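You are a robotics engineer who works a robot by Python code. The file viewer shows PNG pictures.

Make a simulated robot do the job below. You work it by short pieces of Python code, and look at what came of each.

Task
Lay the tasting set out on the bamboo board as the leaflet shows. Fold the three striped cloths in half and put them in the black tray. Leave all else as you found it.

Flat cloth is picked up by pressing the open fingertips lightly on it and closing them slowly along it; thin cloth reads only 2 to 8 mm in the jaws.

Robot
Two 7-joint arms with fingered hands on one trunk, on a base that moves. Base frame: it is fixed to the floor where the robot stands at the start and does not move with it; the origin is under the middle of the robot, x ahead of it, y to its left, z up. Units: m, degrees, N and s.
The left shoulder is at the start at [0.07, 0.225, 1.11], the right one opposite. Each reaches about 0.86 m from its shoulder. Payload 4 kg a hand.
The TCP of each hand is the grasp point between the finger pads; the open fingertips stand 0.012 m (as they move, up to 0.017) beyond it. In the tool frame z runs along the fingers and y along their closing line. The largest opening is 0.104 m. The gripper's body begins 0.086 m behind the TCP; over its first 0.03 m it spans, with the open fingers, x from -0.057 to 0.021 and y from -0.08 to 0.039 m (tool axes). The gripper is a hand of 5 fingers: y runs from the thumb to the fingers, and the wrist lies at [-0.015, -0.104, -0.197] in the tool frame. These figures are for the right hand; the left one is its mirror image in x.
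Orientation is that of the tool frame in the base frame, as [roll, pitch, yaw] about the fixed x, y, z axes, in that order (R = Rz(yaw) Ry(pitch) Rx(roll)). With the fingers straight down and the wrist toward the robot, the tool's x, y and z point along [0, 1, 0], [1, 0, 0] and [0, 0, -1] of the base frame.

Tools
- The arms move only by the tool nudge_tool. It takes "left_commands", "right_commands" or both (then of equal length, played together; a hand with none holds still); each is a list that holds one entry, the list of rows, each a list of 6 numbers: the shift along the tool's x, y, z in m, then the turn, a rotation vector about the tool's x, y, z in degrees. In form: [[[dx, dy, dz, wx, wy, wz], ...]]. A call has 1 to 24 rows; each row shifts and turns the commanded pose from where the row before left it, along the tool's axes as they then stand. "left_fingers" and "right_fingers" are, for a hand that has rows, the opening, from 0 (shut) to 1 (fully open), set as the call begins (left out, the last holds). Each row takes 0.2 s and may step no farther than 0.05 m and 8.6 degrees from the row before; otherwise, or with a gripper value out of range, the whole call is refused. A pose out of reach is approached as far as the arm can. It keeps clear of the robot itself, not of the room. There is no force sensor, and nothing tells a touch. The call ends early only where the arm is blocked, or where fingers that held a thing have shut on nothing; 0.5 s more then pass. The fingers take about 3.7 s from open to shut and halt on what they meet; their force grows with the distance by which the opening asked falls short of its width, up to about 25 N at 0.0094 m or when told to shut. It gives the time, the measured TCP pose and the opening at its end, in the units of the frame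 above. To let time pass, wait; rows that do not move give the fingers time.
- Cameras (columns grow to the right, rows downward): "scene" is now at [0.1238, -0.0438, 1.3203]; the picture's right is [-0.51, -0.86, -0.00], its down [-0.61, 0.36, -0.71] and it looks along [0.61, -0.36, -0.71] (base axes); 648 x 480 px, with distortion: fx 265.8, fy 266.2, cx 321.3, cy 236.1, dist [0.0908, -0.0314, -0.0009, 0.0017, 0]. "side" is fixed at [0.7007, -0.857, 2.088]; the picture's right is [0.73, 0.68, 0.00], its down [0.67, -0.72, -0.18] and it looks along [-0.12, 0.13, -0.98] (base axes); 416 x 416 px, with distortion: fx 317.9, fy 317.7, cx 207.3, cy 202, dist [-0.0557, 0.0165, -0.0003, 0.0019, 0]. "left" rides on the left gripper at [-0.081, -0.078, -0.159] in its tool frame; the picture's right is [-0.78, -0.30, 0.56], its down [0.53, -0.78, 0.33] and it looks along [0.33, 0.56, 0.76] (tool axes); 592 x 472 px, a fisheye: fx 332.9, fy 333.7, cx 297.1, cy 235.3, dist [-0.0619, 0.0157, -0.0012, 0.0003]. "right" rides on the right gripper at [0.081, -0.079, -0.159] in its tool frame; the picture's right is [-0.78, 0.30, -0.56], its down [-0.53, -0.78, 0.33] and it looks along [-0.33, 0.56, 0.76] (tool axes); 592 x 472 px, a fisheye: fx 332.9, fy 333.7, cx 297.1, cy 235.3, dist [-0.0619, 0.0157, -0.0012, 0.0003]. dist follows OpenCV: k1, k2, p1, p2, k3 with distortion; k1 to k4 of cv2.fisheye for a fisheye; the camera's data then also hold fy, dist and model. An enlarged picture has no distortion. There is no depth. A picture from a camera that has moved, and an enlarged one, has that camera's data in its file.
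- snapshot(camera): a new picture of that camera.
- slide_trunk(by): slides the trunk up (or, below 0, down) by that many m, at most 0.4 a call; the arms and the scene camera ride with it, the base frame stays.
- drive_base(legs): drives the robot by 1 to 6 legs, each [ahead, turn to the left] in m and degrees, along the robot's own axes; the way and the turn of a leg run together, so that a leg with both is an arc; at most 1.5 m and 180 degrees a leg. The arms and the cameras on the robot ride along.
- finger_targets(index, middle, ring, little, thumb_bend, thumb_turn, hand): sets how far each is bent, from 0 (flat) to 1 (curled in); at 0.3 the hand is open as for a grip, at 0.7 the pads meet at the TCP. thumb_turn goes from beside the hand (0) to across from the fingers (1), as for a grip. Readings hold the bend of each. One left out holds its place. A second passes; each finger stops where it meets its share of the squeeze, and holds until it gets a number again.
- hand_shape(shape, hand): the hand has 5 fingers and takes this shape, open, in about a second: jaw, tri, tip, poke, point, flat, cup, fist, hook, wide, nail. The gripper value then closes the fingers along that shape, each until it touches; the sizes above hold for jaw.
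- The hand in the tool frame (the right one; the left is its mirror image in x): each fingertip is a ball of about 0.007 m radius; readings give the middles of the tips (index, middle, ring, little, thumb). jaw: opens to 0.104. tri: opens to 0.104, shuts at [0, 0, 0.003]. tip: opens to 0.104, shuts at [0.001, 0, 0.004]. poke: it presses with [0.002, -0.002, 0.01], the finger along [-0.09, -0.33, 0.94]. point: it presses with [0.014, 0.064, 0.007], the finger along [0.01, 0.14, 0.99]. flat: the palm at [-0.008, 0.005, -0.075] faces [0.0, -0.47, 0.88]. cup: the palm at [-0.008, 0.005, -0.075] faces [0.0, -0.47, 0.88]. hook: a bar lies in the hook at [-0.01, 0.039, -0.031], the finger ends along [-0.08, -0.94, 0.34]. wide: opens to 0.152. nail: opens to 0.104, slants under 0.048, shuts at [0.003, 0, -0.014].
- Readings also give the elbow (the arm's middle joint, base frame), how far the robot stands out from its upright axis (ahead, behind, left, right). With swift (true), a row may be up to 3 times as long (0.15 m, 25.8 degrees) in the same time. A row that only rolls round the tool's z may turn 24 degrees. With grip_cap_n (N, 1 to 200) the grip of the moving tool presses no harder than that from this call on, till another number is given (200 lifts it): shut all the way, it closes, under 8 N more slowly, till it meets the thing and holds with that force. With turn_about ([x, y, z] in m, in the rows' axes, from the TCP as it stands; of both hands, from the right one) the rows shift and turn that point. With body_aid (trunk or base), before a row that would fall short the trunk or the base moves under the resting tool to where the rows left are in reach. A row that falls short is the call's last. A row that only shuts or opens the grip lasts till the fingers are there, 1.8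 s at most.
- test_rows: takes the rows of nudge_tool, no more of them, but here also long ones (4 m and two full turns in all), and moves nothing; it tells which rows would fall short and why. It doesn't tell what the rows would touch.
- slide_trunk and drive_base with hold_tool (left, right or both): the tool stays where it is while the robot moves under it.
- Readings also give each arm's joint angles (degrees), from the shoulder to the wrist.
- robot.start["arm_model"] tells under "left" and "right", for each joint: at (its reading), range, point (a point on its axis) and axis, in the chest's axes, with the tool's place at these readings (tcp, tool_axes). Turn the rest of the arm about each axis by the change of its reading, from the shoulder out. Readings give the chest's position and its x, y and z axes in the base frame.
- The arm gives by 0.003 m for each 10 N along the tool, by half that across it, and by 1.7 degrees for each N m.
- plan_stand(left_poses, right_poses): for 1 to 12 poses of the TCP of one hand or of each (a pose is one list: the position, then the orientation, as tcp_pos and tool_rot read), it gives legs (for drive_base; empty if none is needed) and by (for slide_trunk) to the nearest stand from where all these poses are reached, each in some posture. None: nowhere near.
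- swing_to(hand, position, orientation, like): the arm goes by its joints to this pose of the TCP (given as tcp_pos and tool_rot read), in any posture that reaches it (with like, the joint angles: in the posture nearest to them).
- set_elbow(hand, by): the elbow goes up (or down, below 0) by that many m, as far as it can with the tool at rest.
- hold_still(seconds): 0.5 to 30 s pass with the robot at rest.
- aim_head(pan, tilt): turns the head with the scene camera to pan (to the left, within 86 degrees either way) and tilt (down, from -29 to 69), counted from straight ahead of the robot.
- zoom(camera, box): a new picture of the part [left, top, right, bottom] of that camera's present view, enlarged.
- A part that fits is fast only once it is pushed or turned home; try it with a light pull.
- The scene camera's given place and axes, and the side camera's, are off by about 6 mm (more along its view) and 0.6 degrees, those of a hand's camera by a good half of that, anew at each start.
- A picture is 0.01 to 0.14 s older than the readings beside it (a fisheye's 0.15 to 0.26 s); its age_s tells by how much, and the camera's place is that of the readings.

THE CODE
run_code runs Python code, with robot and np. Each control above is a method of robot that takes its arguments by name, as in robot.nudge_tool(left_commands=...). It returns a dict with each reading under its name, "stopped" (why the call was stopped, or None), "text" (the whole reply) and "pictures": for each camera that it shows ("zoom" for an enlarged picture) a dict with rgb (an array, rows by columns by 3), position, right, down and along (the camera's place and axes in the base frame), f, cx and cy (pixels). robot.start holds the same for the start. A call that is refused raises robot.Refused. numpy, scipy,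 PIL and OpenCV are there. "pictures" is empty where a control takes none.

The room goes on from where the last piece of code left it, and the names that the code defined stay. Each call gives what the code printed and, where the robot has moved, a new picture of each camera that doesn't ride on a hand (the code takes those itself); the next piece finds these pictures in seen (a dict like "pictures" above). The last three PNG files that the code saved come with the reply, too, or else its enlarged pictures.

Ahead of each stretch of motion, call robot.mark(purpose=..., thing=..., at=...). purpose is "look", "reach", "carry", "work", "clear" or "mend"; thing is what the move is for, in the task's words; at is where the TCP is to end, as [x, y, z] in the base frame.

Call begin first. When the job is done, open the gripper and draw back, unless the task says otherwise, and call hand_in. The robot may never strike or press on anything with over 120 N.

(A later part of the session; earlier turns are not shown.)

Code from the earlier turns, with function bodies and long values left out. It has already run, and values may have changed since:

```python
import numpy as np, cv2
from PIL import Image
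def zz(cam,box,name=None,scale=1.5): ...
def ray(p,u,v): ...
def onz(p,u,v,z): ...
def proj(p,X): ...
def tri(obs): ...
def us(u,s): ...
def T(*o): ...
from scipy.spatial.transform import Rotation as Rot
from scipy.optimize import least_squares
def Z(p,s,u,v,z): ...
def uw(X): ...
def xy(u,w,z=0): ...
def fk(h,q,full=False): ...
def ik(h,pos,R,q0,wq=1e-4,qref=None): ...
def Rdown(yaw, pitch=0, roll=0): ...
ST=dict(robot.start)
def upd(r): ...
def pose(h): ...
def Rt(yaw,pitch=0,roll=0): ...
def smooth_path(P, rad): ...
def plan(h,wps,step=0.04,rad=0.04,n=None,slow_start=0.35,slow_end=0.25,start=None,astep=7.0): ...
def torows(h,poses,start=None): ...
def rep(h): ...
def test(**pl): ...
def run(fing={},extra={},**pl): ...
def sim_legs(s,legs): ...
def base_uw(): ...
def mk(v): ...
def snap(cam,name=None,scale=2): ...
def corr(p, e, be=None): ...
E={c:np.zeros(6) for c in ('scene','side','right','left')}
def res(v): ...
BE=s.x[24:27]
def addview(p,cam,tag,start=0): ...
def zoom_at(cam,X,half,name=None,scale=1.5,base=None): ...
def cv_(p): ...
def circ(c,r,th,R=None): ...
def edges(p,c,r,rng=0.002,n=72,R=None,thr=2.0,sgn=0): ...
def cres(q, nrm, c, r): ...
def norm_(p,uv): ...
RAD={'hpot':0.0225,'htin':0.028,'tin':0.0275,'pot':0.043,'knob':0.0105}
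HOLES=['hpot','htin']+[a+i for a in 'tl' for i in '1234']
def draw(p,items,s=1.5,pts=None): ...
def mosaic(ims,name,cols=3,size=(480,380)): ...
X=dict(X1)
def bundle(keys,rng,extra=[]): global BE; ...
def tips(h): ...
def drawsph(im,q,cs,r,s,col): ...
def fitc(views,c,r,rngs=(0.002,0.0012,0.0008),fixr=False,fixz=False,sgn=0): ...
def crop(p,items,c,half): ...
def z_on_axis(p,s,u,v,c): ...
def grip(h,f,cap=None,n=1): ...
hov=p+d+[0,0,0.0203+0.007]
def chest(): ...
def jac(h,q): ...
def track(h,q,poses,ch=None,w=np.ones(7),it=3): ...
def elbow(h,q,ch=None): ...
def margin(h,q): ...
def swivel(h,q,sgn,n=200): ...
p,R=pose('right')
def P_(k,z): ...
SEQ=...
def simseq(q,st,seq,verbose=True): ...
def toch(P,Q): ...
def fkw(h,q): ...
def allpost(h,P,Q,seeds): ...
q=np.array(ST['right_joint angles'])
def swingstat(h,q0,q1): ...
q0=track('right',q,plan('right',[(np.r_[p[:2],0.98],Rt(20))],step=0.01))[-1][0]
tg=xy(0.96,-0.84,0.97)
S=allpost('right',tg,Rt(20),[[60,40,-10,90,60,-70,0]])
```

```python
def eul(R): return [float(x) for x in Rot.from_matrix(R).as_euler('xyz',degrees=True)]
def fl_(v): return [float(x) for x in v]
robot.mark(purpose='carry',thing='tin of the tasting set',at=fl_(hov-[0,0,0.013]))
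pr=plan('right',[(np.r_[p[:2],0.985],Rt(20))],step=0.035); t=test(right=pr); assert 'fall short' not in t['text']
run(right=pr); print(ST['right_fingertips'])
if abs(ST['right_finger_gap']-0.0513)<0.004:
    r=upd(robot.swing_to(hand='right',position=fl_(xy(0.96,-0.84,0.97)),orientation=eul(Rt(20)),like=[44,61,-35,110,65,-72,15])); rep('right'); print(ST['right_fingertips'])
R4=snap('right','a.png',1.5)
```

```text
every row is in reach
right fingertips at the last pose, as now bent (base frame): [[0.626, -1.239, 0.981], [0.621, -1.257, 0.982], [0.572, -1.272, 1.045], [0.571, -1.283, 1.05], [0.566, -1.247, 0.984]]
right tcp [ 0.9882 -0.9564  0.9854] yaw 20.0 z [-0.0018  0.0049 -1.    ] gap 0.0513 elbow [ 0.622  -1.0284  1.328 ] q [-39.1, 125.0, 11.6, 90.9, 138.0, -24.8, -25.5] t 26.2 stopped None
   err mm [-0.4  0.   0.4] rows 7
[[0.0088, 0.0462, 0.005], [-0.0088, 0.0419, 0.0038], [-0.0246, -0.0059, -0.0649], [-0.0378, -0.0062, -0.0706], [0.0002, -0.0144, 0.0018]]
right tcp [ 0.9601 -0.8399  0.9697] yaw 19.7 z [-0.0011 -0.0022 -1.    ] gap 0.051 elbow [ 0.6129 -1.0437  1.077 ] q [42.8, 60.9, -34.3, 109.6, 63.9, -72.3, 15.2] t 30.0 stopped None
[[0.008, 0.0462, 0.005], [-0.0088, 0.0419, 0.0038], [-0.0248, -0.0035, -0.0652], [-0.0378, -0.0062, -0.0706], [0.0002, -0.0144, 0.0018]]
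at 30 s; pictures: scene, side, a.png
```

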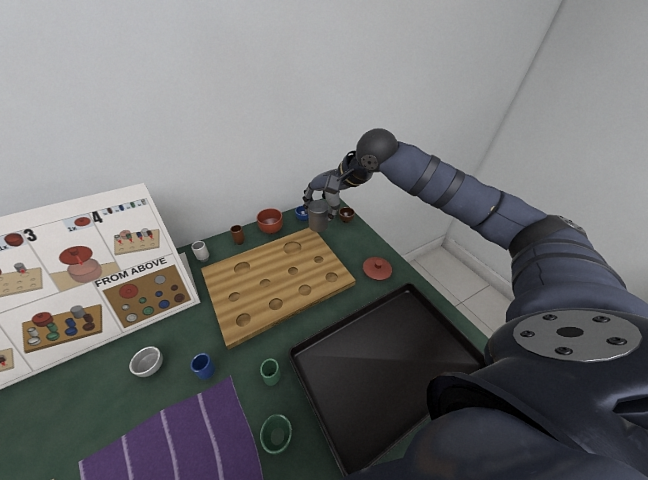

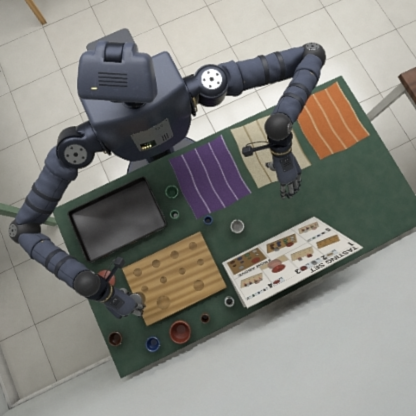

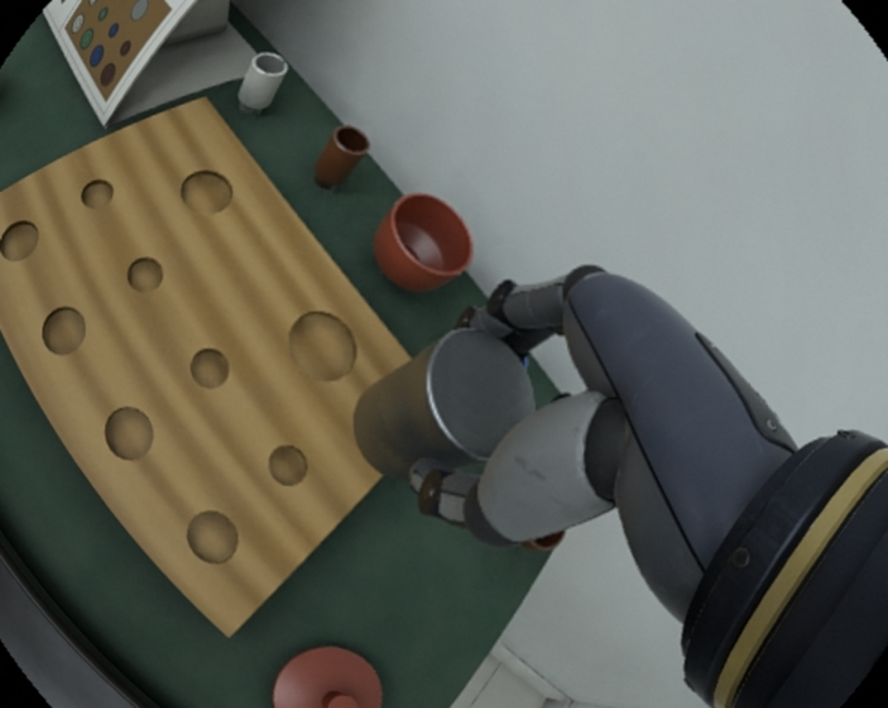

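```python
def cv_(p):
    if 'e' in p: return corr(p,p['e'])
    return corr(p,E[p['cam']],BE if p.get('start') else None)
def register(pics,keys,rngs=(0.004,0.0015,0.001),sg=(0.002,0.003),verbose=True):
    cam=pics[0]['cam']; e=np.array(pics[0].get('e',E[cam])); e0=E[cam].copy()
    for rng in rngs:
        obs=[]
        for p in pics:
            p['e']=e
            for k in keys:
                q=cv_(p)
                if (X[k]-q['position'])@q['along']<0.03: continue
                ed=edges(p,X[k],RAD[k],rng,n=48,sgn=1 if k in HOLES else 0,thr=1.5)
                if len(ed)>12: obs.append((k,norm_(p,ed)))
        def f(v):
            q=corr(pics[0],v)
            return np.concatenate([cres(q,nm,X[k],RAD[k])/0.0003 for k,nm in obs]+[(v-e0)[:3]/sg[0],(v-e0)[3:]/sg[1]])
        s=least_squares(f,e,loss='cauchy',x_scale=0.001); e=s.x
    for p in pics: p['e']=e
    if verbose: print('reg',cam,len(obs),'med %.2f mm'%(np.median(abs(s.fun))*.3),((e-e0)[:3]*1000).round(1),np.degrees((e-e0)[3:]).round(2))
    return e
STN=[]
def station(cam,targets,half,keys,hand='right'):
    b=snap(cam); pics=[zoom_at(cam,t,half,base=b) for t in targets]; register(pics,keys)
    STN.append(dict(cam=cam,pics=pics,pose=pose(hand),keys=keys)); return pics
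_=station('right',[X['t2'],X['t4'],X['l3']],100,HOLES)
ztin_hi=(station('scene',[X['t2'],X['l3'],pose('right')[0]],54,['hpot','t1','t2','t3','l1','l2','l3','l4']),pose('right'))
pr=plan('right',[(hov+[0,0,0.03],Rt(20)),(hov,None)],step=0.03,rad=0.03); t=test(right=pr); assert 'fall short' not in t['text']
run(right=pr)
pr_=station('right',[X['htin']+[0,0,0.03],X['t2'],X['l3']],120,['hpot','t1','t2','t3','l1','l2','l3','l4','t4'])
ps_=station('scene',[X['htin']+[0,0,0.02],X['t2'],X['l3']],54,['hpot','t1','t2','t3','l1','l2','l3','l4','t4'])
ctop=X['htin']+[0,0,0.007+0.0634]
mosaic([crop(p,[(ctop,RAD['tin']),(X['htin']+[0,0,0.007],0.025),(X['htin'],RAD['htin'])],ctop-[0,0,.04],0.06) for p in (pr_[0],ps_[0])],'a.png',2,(700,700))
```

```text
reg right 20 med 0.01 mm [-0.6  3.1  2. ] [-0.    0.04 -0.02]
reg scene 12 med 0.01 mm [-0.4 -0.1 -0.1] [ 0.01  0.02 -0.02]
every row is in reach
right fingertips at the last pose, as now bent (base frame): [[0.712, -1.088, 0.864], [0.708, -1.105, 0.865], [0.662, -1.12, 0.934], [0.659, -1.132, 0.94], [0.652, -1.095, 0.867]]
right tcp [ 1.0147 -0.7836  0.8686] yaw 20.3 z [ 0.0027  0.0028 -1.    ] gap 0.0501 elbow [ 0.6547 -0.988   1.02  ] q [41.2, 45.7, -42.3, 96.0, 50.3, -64.0, 14.0] t 31.9 stopped None
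   err mm [-0.1  0.6  0.5] rows 7
reg right 12 med 0.04 mm [-0.6 -0.7  2. ] [-0.07  0.11 -0.08]
reg scene 19 med 0.00 mm [-0.3 -0.3 -0.1] [-0.01  0.01 -0.02]
at 32 s; pictures: scene, side, a.png
```

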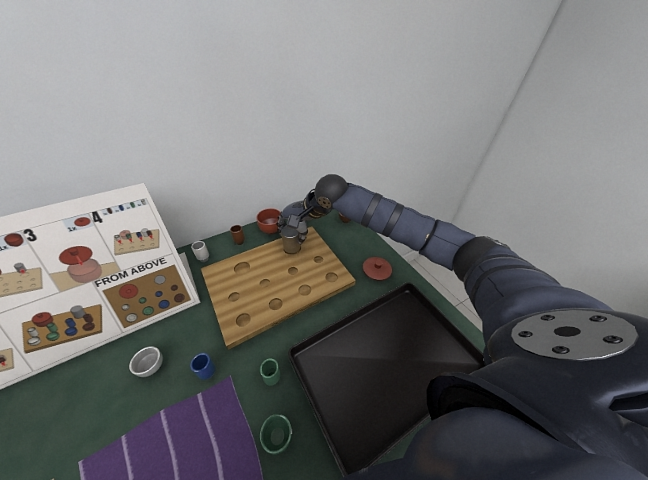

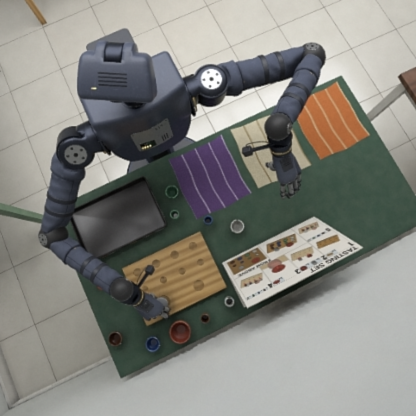

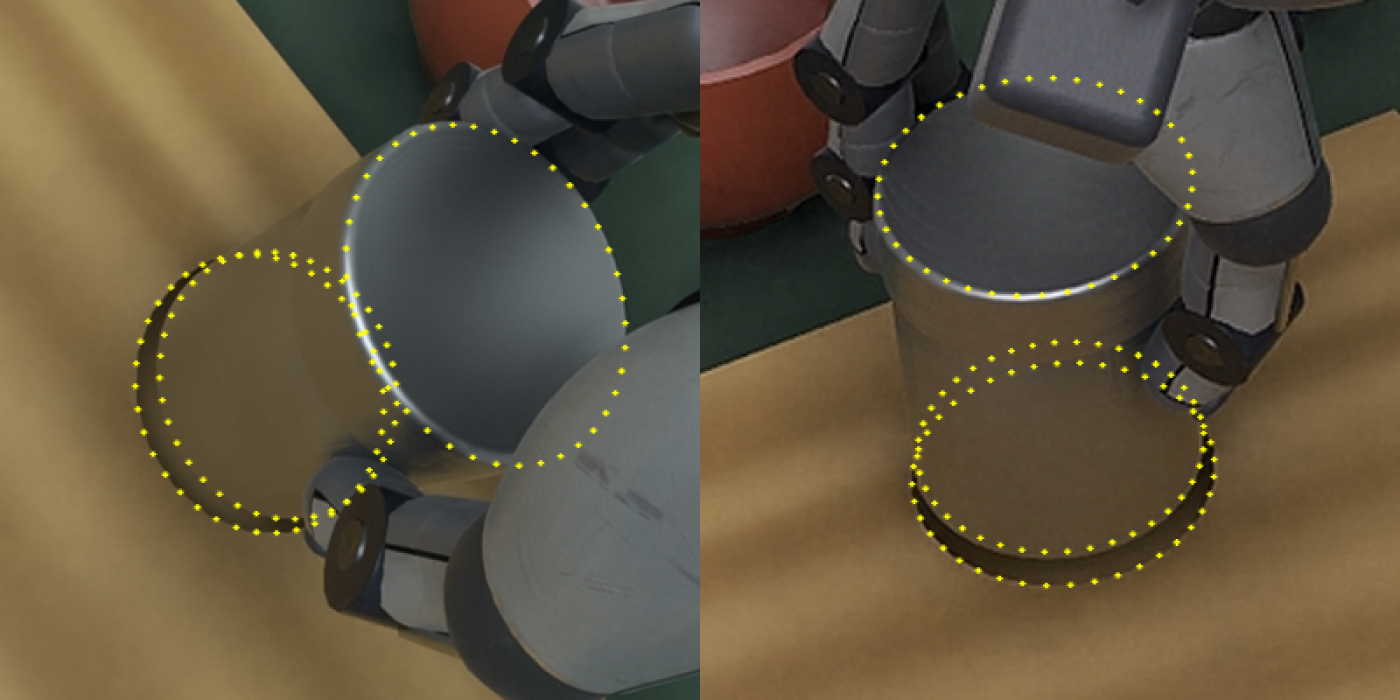

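```python
c,_,e=fitc([pr_[0],ps_[0]],ctop,RAD['tin'],fixr=True); print('top',uw(c-ctop)*1000,e)
cb0=X['htin']+[0,0,0.007+c[2]-ctop[2]]
def fit_arc(views,c,r,rngs=(0.0015,0.001),fixz=True,sgn=0,near=0.1):
    # fit only the half of the circle that faces each camera
    c=np.array(c); c0=c.copy()
    for rng in rngs:
        obs=[]
        for p in views:
            q=cv_(p); ed=edges(p,c,r,rng,sgn=sgn,n=90,thr=1.0)
            if len(ed)<5: continue
            P=onz(q,ed[:,0],ed[:,1],c[2])-c; v=(q['position']-c)[:2]; v/=np.linalg.norm(v)
            ed=ed[(P[:,:2]@v)/r>near]
            if len(ed)>4: obs.append((q,norm_(p,ed))); p['_pts']=ed
        f=lambda v: np.concatenate([cres(q,nm,v,r)/0.0002 for q,nm in obs]+[[(v[2]-c0[2])/(1e-6 if fixz else 0.002)]])
        s=least_squares(f,c,loss='cauchy',x_scale=0.001); c=s.x
    return c,np.median(abs(s.fun))*0.2
cb,e=fit_arc([pr_[0],ps_[0]],cb0,0.025,sgn=-1); print('bottom',uw(cb-X['htin'])*1000,e)
for p_ in (pr_[0],ps_[0]): print(uw(fit_arc([p_],cb0,0.025,sgn=-1)[0]-X['htin'])*1000)
mosaic([crop(p,[(cb,0.025)],cb,0.035) for p in (pr_[0],ps_[0])],'a.png',2,(700,700))
```

```text
top [-0.6122  0.66    1.0285] 0.1269923004713662
bottom [-0.8987  0.8039  8.0285] 0.1003600962221578
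[-0.8425  0.8015  8.0285]
[-2.0192  1.3684  8.0285]
at 32 s; pictures: a.png
```

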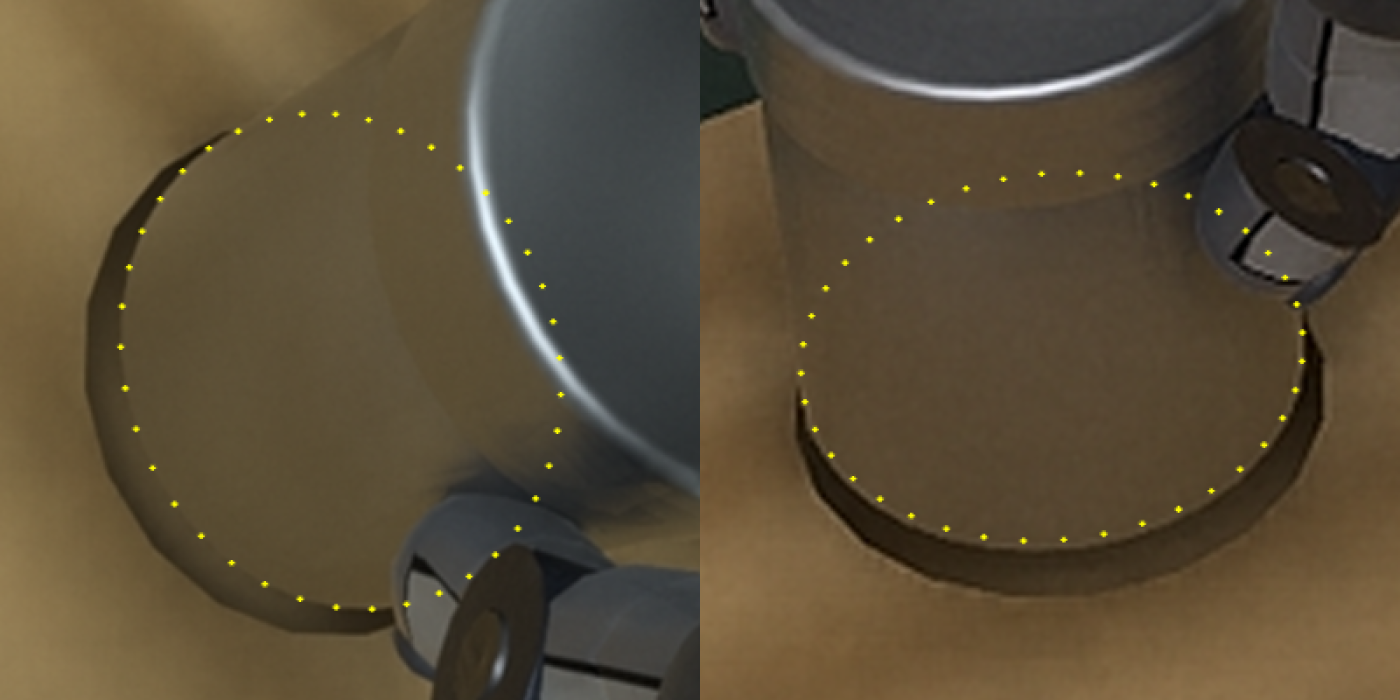

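```python
def rel(h,d,n=3,extra={},fing={}):
    p,R=pose(h); fr={1:[1],2:[.6,1],3:[.45,.82,1],4:[.35,.68,.9,1],5:[.28,.56,.78,.93,1]}[n]
    d=np.array(d); ps=[(p+np.r_[d[:2]*min(1,f*2.2),d[2]*f],R) for f in fr]
    return run(**{h:ps},extra=extra,fing=fing)
rel('right',xy(0.0009,-0.0007,-0.0137),n=4)
print(ST['right_fingertips'])
pr_=station('right',[X['htin']+[0,0,0.03],X['t2'],X['l3']],120,['hpot','t1','t2','t3','l1','l2','l3','l4','t4'])
ps_=station('scene',[X['htin']+[0,0,0.02],X['t2'],X['l3']],54,['hpot','t1','t2','t3','l1','l2','l3','l4','t4'])
ctop=X['htin']+[0,0,-0.006+0.0634]
c,_,e=fitc([pr_[0],ps_[0]],ctop,RAD['tin'],fixr=True); print('top',uw(c-ctop)*1000,e)
mosaic([crop(p,[(ctop,RAD['tin'])],ctop-[0,0,.04],0.06) for p in (pr_[0],ps_[0])],'a.png',2,(700,700))
```

```text
right tcp [ 1.0157 -0.7841  0.8571] yaw 20.3 z [ 0.0059  0.0041 -1.    ] gap 0.0501 elbow [ 0.6527 -0.9855  1.016 ] q [40.3, 45.2, -42.6, 94.9, 49.6, -62.4, 13.6] t 32.8 stopped None
   err mm [0.1 0.2 2.2] rows 4
[[0.008, 0.0462, 0.005], [-0.0093, 0.0418, 0.0035], [-0.0248, -0.0035, -0.0652], [-0.0378, -0.0062, -0.0706], [0.0003, -0.0145, 0.002]]
reg right 11 med 0.06 mm [-0.7 -0.5  1.8] [-0.1   0.03 -0.11]
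reg scene 19 med 0.00 mm [-0.3 -0.2 -0. ] [-0.02  0.02 -0.02]
top [1.3407 0.0545 1.4122] 0.11151940704717955
at 33 s; pictures: scene, side, a.png
```

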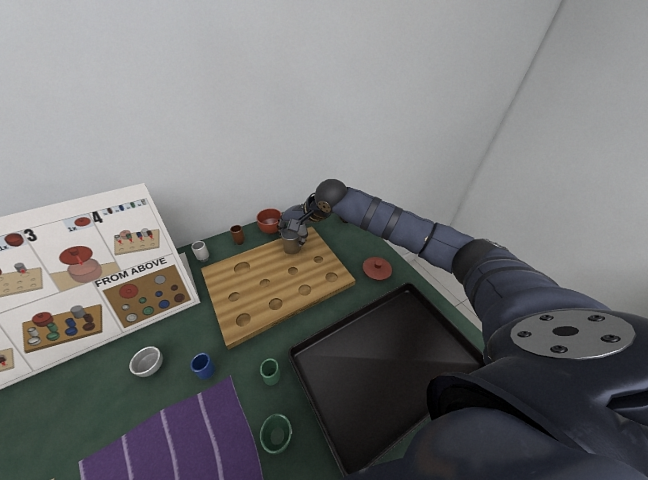

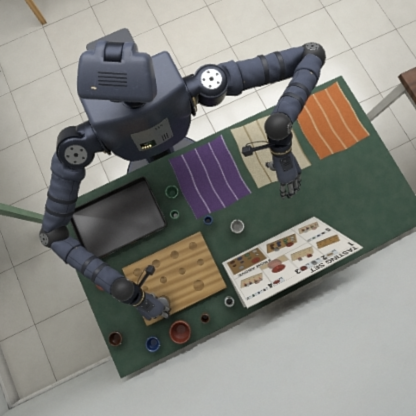

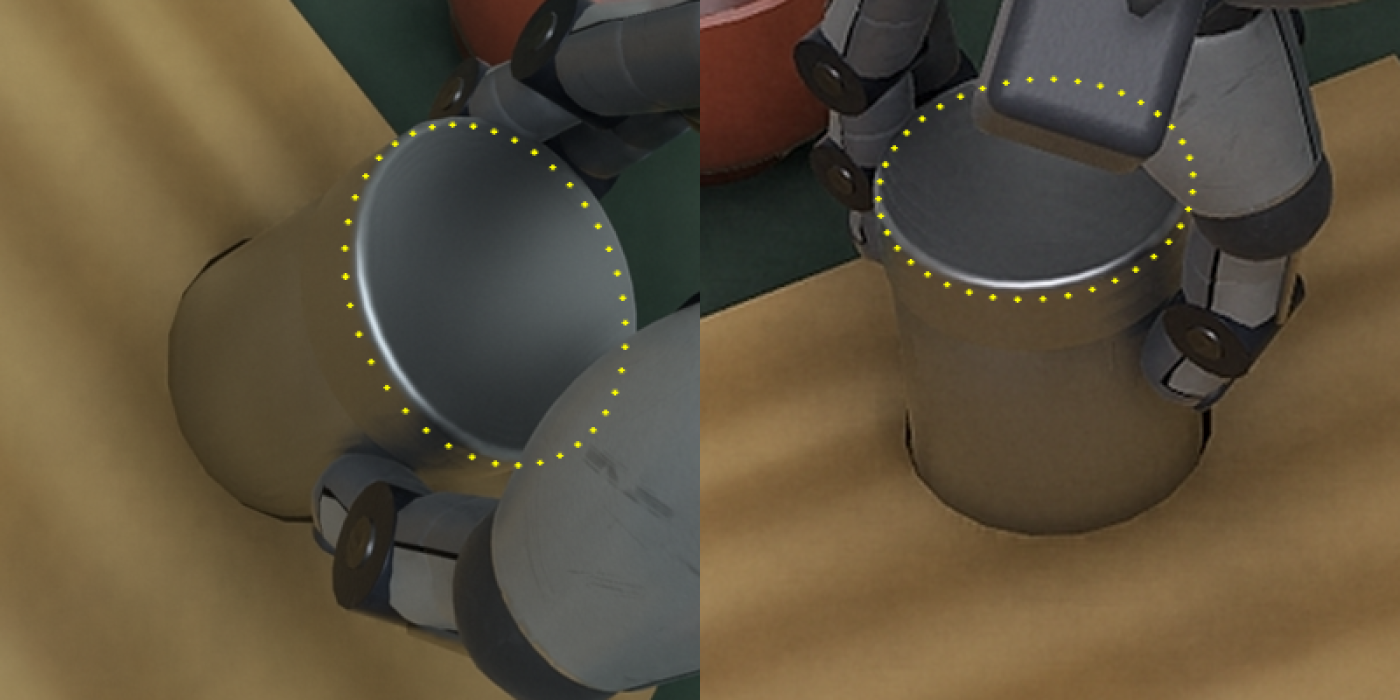

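```python
robot.mark(purpose='clear',thing='tin of the tasting set',at=fl_(pose('right')[0]+[0,0,0.06]))
r=upd(robot.finger_targets(index=0.31,middle=0.31,thumb_bend=0.38,hand='right')); rep('right'); print(ST['right_fingertips'],ST['right_bend'],ST['right_shape'])
pr_=station('right',[X['htin']+[0,0,0.03],X['t2'],X['l3']],120,['hpot','t1','t2','t3','l1','l2','l3','l4','t4'])
ps_=station('scene',[X['htin']+[0,0,0.02],X['t2'],X['l3']],54,['hpot','t1','t2','t3','l1','l2','l3','l4','t4'])
c,_,e=fitc([pr_[0],ps_[0]],ctop,RAD['tin'],fixr=True); print('top',uw(c-ctop)*1000,e)
mosaic([crop(p,[(ctop,RAD['tin'])],ctop-[0,0,.04],0.06) for p in (pr_[0],ps_[0])],'a.png',2,(700,700))
```

```text
right tcp [ 1.0156 -0.7845  0.8544] yaw 20.2 z [ 0.0027  0.0028 -1.    ] gap 0.0798 elbow [ 0.6527 -0.9855  1.015 ] q [40.1, 45.2, -42.6, 94.7, 49.6, -62.2, 13.5] t 34.1 stopped None
[[0.0094, 0.0495, 0.0051], [-0.0076, 0.0571, 0.0041], [-0.0248, -0.0035, -0.0652], [-0.0378, -0.0062, -0.0706], [-0.0055, -0.0443, 0.0021]] [0.36, 0.31, 1.0, 1.0, 0.43, 1.0] fingers
reg right 11 med 0.06 mm [-1.  -0.5  2.2] [-0.04  0.11 -0.07]
reg scene 19 med 0.00 mm [-0.3 -0.2 -0.1] [-0.01  0.01 -0.02]
top [-1.8207 -0.2367  3.9942] 0.2660820426363157
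at 34 s; pictures: scene, side, a.png
```

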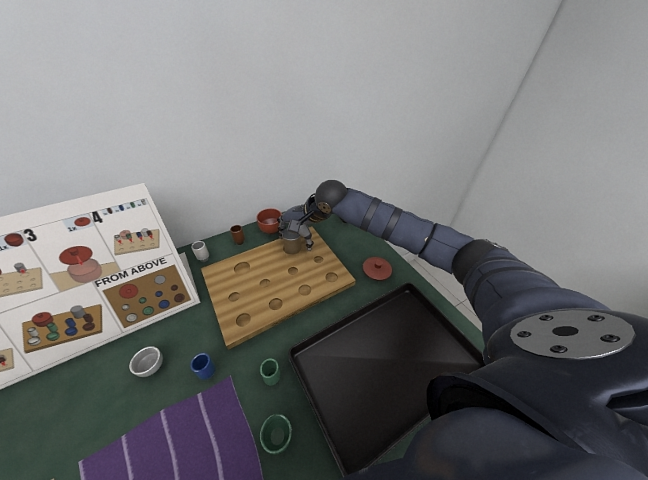

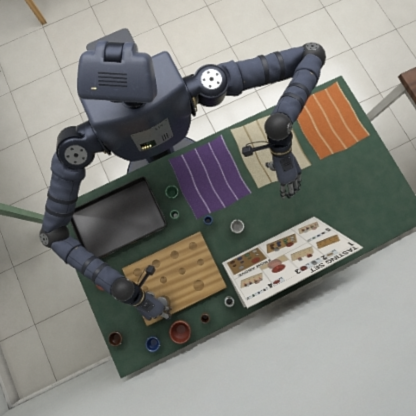

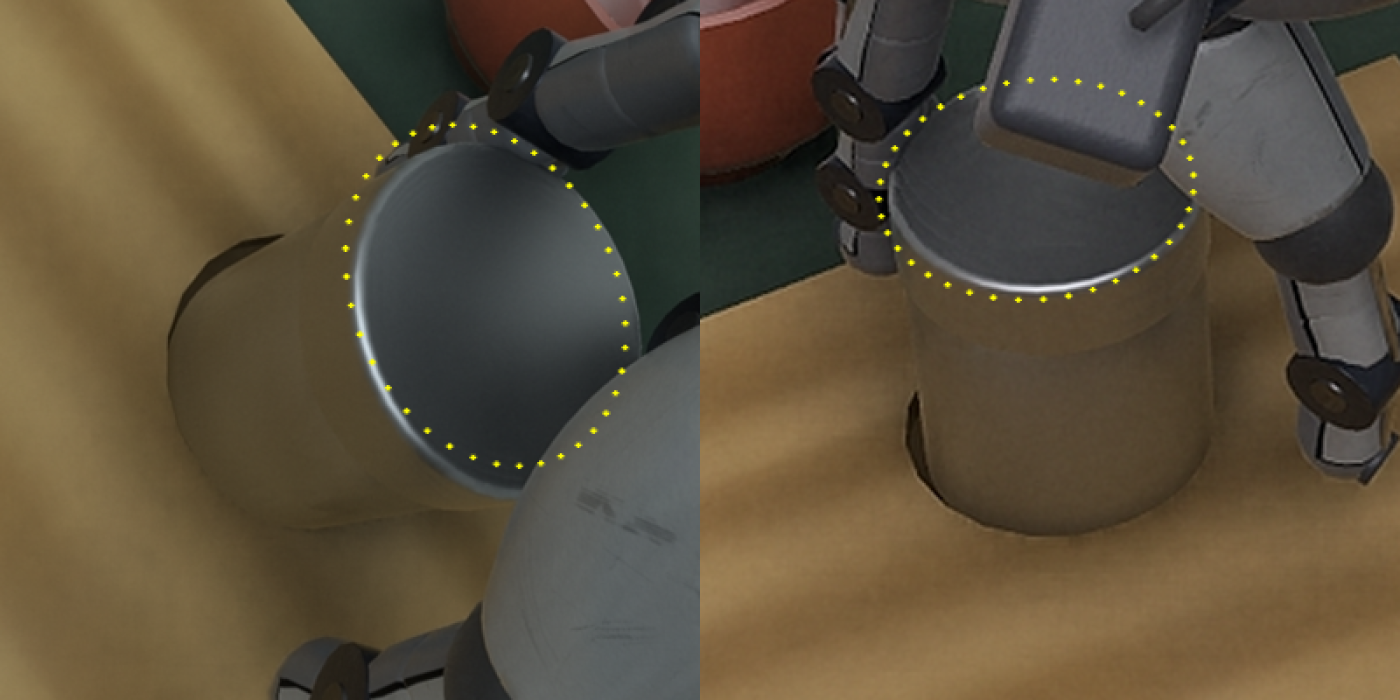

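```python
def fit_tilt(views,c,r,n0=(0,0),rngs=(0.003,0.002,0.001)):
    v=np.r_[c,n0]
    for rng in rngs:
        Rm=Rot.from_rotvec([v[3],v[4],0]).as_matrix()
        obs=[(cv_(p),norm_(p,e)) for p in views for e in [edges(p,v[:3],r,rng,R=Rm)] if len(e)>8]
        def f(v):
            Rm=Rot.from_rotvec([v[3],v[4],0]).as_matrix(); out=[]
            for q,nm in obs:
                q2={k:Rm.T@q[k] for k in ('right','down','along')}; q2['position']=Rm.T@(q['position']-v[:3])
                out.append(cres(q2,nm,np.zeros(3),r)/0.0002)
            return np.concatenate(out)
        s=least_squares(f,v,loss='cauchy',x_scale=[.001]*3+[.02]*2); v=s.x
    Rm=Rot.from_rotvec([v[3],v[4],0]).as_matrix()
    return v[:3],Rm,np.median(abs(s.fun))*.2
za=zoom_at('right',X['htin']+[0,0,0.025],75); za['e']=pr_[0]['e']
zc=zoom_at('side',X['htin']+[0,0,0.03],35)
c,Rm,e=fit_tilt([pr_[0],ps_[0]],c,RAD['tin']); print(uw(c-ctop)*1000,uw(Rm[:,2]),e,'bottom',uw(c-0.0634*Rm[:,2]-X['htin'])*1000)
mosaic([crop(p,[(c,RAD['tin'],Rm),(c-0.0634*Rm[:,2],0.025,Rm)],ctop-[0,0,.04],0.055) for p in (za,ps_[0],zc)],'a.png',3,(600,600))
Image.fromarray(np.clip(za['rgb']*1.5,0,255).astype(np.uint8)).resize((1000,1000),Image.LANCZOS).save('b.png')
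```

```text
[-8.499   0.9084 10.6146] [ 0.0369 -0.0338  0.9988] 0.25435258901938335 bottom [-10.8358   3.0488   4.6938]
at 34 s; pictures: a.png, b.png
```

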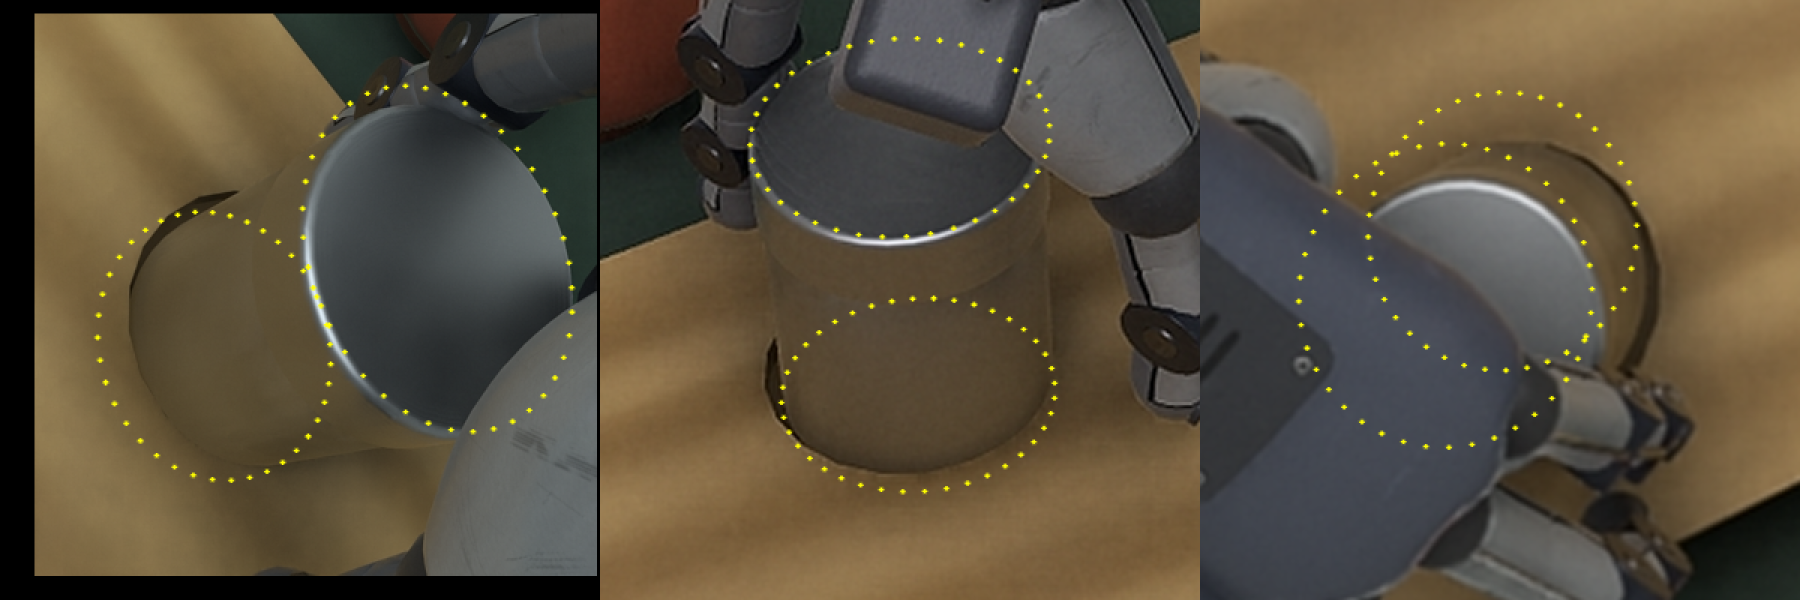

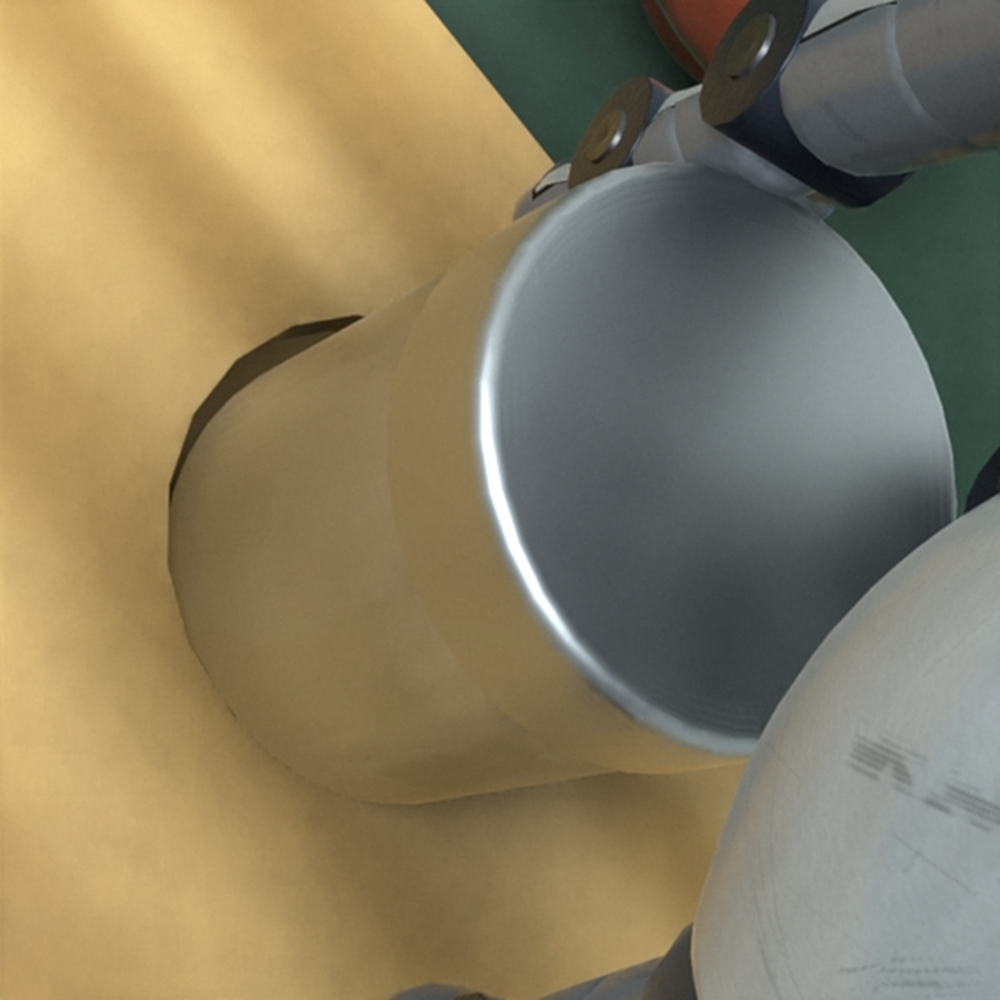

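```python
def pres(p,s,ptsl,c,Rm,r):
    q=cv_(p); nm=norm_(p,us(np.array(ptsl,float),s))
    q2={k:Rm.T@q[k] for k in ('right','down','along')}; q2['position']=Rm.T@(q['position']-c)
    return cres(q2,nm,np.zeros(3),r)
def uncrop(p,c,half,ptsl,size):
    q=cv_(p); a=proj(q,c)[0]; hp=half*q['f']/np.dot(c-q['position'],q['along'])
    return (np.array(ptsl,float)/size*2-1)*hp+a
sb=1000/za['rgb'].shape[0]
top_r=[(497,275),(530,215),(590,178),(660,162),(830,215),(890,280),(935,380),(955,500),(700,755),(620,718),(555,650),(500,555),(474,430)]
bot_r=[(235,715),(300,775),(360,800),(420,803),(172,500),(200,440)]
top_s=uncrop(ps_[0],ctop-[0,0,.04],0.055,[(152,150),(170,195),(220,233),(290,246),(370,232),(420,197),(175,95),(220,58)],600)
top_c=uncrop(zc,ctop-[0,0,.04],0.055,[(172,212),(215,188),(270,180),(330,197),(378,245),(400,300),(403,350)],600)
def f(v):
    Rm=Rot.from_rotvec([v[3],v[4],0]).as_matrix(); c=v[:3]
    return np.r_[pres(za,sb,top_r,c,Rm,0.0259),pres(za,sb,bot_r,c-0.0634*Rm[:,2],Rm,0.025),pres(ps_[0],1,top_s,c,Rm,0.0259),pres(zc,1,top_c,c,Rm,0.0259)]*1000
s_=least_squares(f,np.r_[ctop,0,0],x_scale=[.001]*3+[.02]*2); v=s_.x; print(s_.fun.round(1))
c=v[:3]; Rm=Rot.from_rotvec([v[3],v[4],0]).as_matrix(); cb=c-0.0634*Rm[:,2]
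print('top',uw(c-ctop)*1000,uw(Rm[:,2]),'bottom',uw(cb-X['htin'])*1000)
mosaic([crop(p,[(c,RAD['tin'],Rm),(cb,0.025,Rm)],ctop-[0,0,.04],0.055) for p in (za,ps_[0],zc)],'a.png',3,(600,600))
```

```text
[-0.1  0.2 -0.4 -0.6  0.8  1.   0.6  0.6  2.2  2.1  1.3  0.9  0.1 -0.4  0.   0.4  0.8  0.9  0.5  0.2 -0.3 -0.5 -0.9 -0.7 -0.8 -0.3 -0.  -1.2 -0.9 -0.4  0.4
  0.6  1.   1.6]
top [-1.7645 -2.3767  1.0359] [-0.0393 -0.0044  0.9992] bottom [ 0.7293 -2.0946 -4.9144]
at 34 s; pictures: a.png
```

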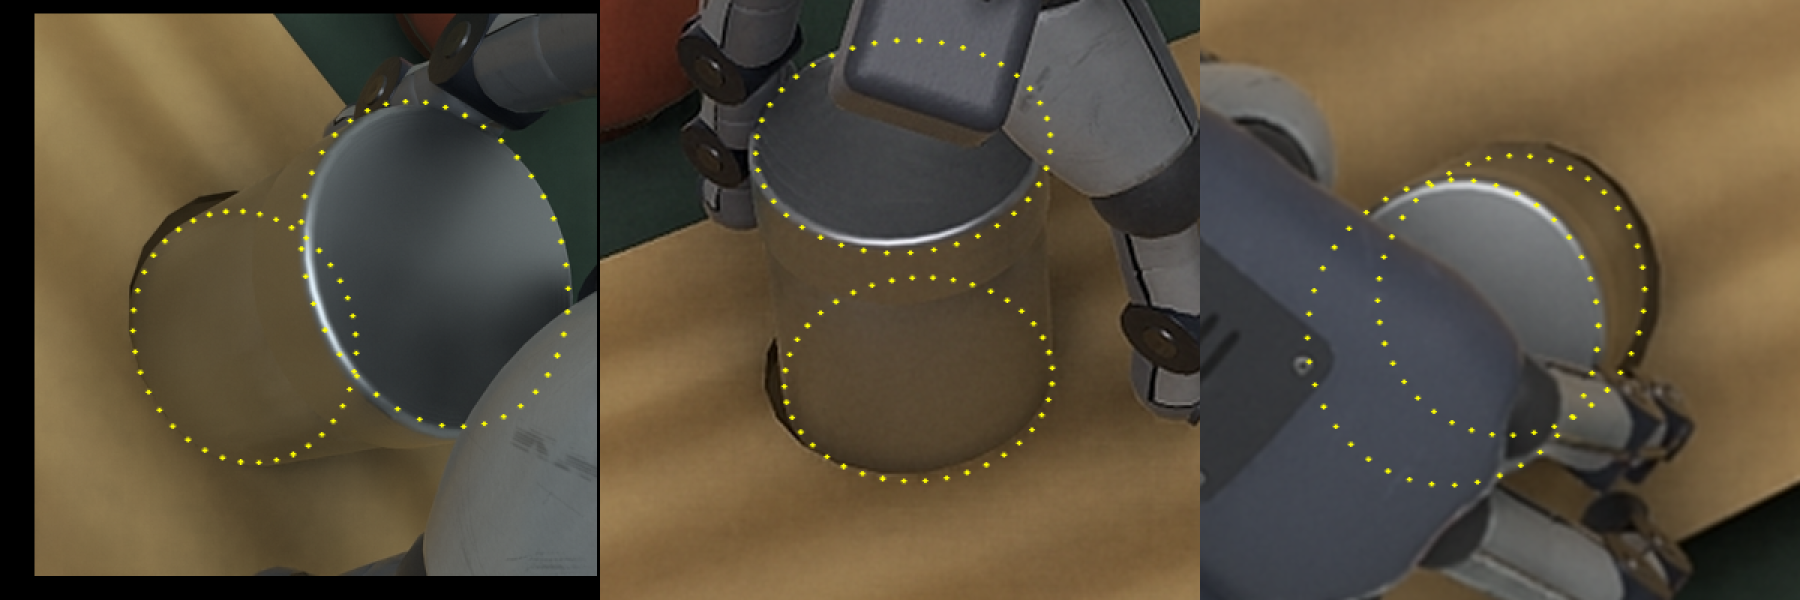

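```python
print(za.get('age_s'),ps_[0].get('age_s'),zc.get('age_s'))
r=upd(robot.hold_still(seconds=0.5)); rep('right'); print(ST['right_fingertips'],ST['right_bend'])
pr_=station('right',[X['htin']+[0,0,0.03],X['t2'],X['l3']],120,['hpot','t1','t2','t3','l1','l2','l3','l4','t4'])
ps_=station('scene',[X['htin']+[0,0,0.02],X['t2'],X['l3']],54,['hpot','t1','t2','t3','l1','l2','l3','l4','t4'])
za=zoom_at('right',X['htin']+[0,0,0.025],75); za['e']=pr_[0]['e']
zc=zoom_at('side',X['htin']+[0,0,0.03],35)
print(za.get('age_s'),ps_[0].get('age_s'),zc.get('age_s'))
mosaic([crop(p,[(ctop,RAD['tin']),(X['htin'],RAD['htin'])],ctop-[0,0,.04],0.055) for p in (za,ps_[0],zc)],'a.png',3,(600,600))
```

```text
0.234 0.042 0.05
right tcp [ 1.0156 -0.7844  0.8547] yaw 20.3 z [ 0.0043  0.0035 -1.    ] gap 0.0897 elbow [ 0.6527 -0.9855  1.015 ] q [40.1, 45.2, -42.6, 94.7, 49.6, -62.2, 13.5] t 34.6 stopped None
[[0.0081, 0.0592, 0.0033], [-0.0081, 0.0582, 0.0042], [-0.0248, -0.0035, -0.0652], [-0.0378, -0.0062, -0.0706], [-0.0065, -0.0448, 0.0014]] [0.3, 0.31, 1.0, 1.0, 0.43, 1.0]
reg right 11 med 0.05 mm [-1.2 -0.5  2.3] [-0.09  0.09 -0.09]
reg scene 19 med 0.00 mm [-0.3 -0.1 -0.1] [-0.01  0.01 -0.02]
0.243 0.051 0.026
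at 35 s; pictures: scene, side, a.png
```

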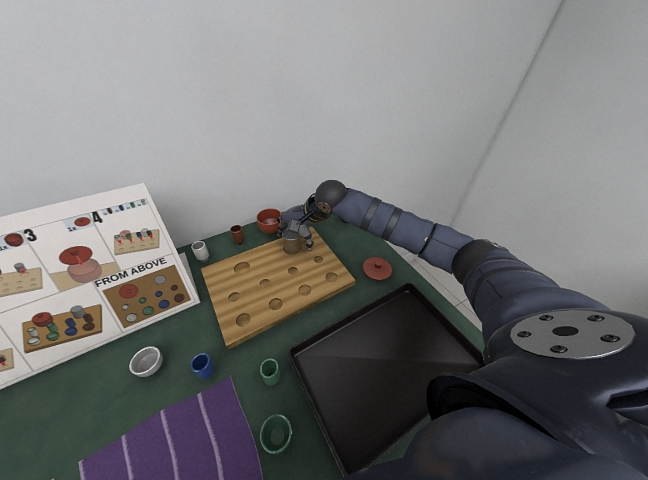

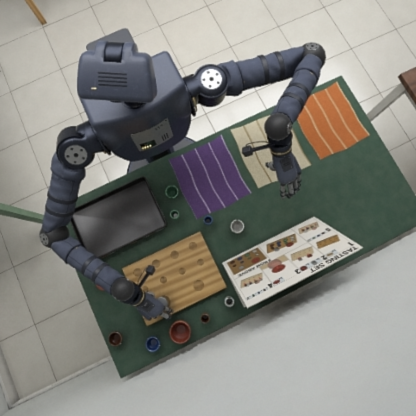

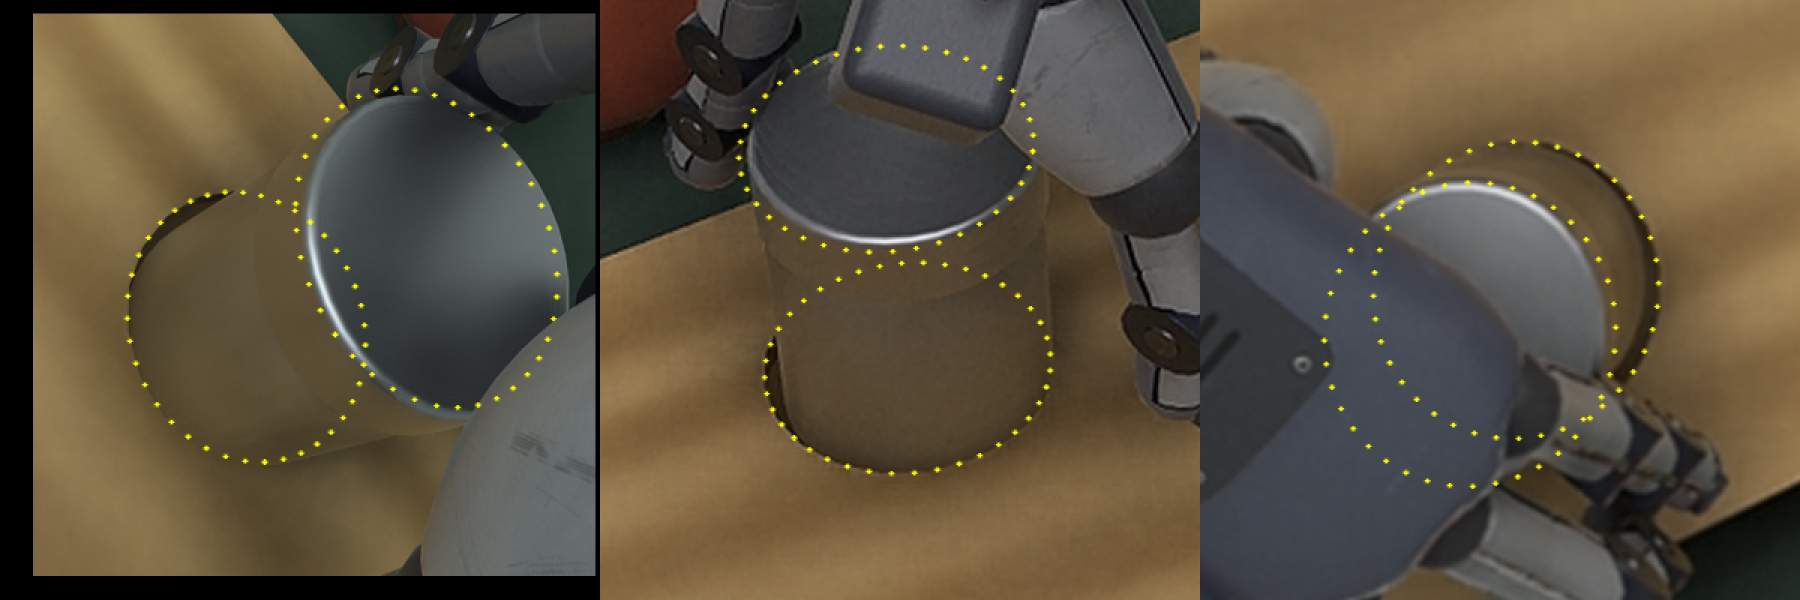

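```python
top_r=uncrop(za,ctop-[0,0,.04],0.055,[(320,155),(350,112),(400,96),(500,135),(545,190),(567,270),(460,419),(400,398),(345,345),(312,275),(306,220)],600)
top_s=uncrop(ps_[0],ctop-[0,0,.04],0.055,[(148,150),(168,197),(218,234),(290,246),(370,231),(420,194),(172,95),(218,57)],600)
top_c=uncrop(zc,ctop-[0,0,.04],0.055,[(172,214),(215,190),(270,182),(330,198),(378,245),(403,300),(407,350)],600)
def f(v):
    Rm=Rot.from_rotvec([v[3],v[4],0]).as_matrix(); c=v[:3]
    return np.r_[pres(za,1,top_r,c,Rm,0.0259),pres(ps_[0],1,top_s,c,Rm,0.0259),pres(zc,1,top_c,c,Rm,0.0259)]*1000
s_=least_squares(f,np.r_[ctop,0,0],x_scale=[.001]*3+[.02]*2); v=s_.x; print(s_.fun.round(1))
c=v[:3]; Rm=Rot.from_rotvec([v[3],v[4],0]).as_matrix(); cb=c-0.0634*Rm[:,2]
print('top',uw(c-ctop)*1000,uw(Rm[:,2]),'bottom',uw(cb-X['htin'])*1000)
c,Rm,e=fit_tilt([za,ps_[0],zc],c,RAD['tin'],v[3:],rngs=(0.001,0.001)); cb=c-0.0634*Rm[:,2]
print('top',uw(c-ctop)*1000,uw(Rm[:,2]),'bottom',uw(cb-X['htin'])*1000,e)
mosaic([crop(p,[(c,RAD['tin'],Rm),(cb,0.025,Rm)],ctop-[0,0,.04],0.055) for p in (za,ps_[0],zc)],'a.png',3,(600,600))
zd=zoom_at('right',X['htin']+[0,0,0.0],50); Image.fromarray(np.clip(zd['rgb']*1.7,0,255).astype(np.uint8)).resize((1000,1000),Image.LANCZOS).save('b.png')
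```

```text
[-0.4  0.2 -0.1  0.1  0.6  0.1  0.3 -0.  -0.2 -0.3 -0.5 -0.1 -0.4 -0.  -0.   0.5  0.4 -0.7 -0.3 -0.1  0.   0.2  0.5  0.2  0.6  1. ]
top [-0.4318 -1.8211  0.9334] [-0.0165  0.0047  0.9999] bottom [ 0.6111 -2.1188 -5.0573]
top [-1.0107 -1.3744  2.2343] [0.0114 0.0103 0.9999] bottom [-1.7322 -2.025  -3.7583] 0.12614671279108178
at 35 s; pictures: a.png, b.png
```

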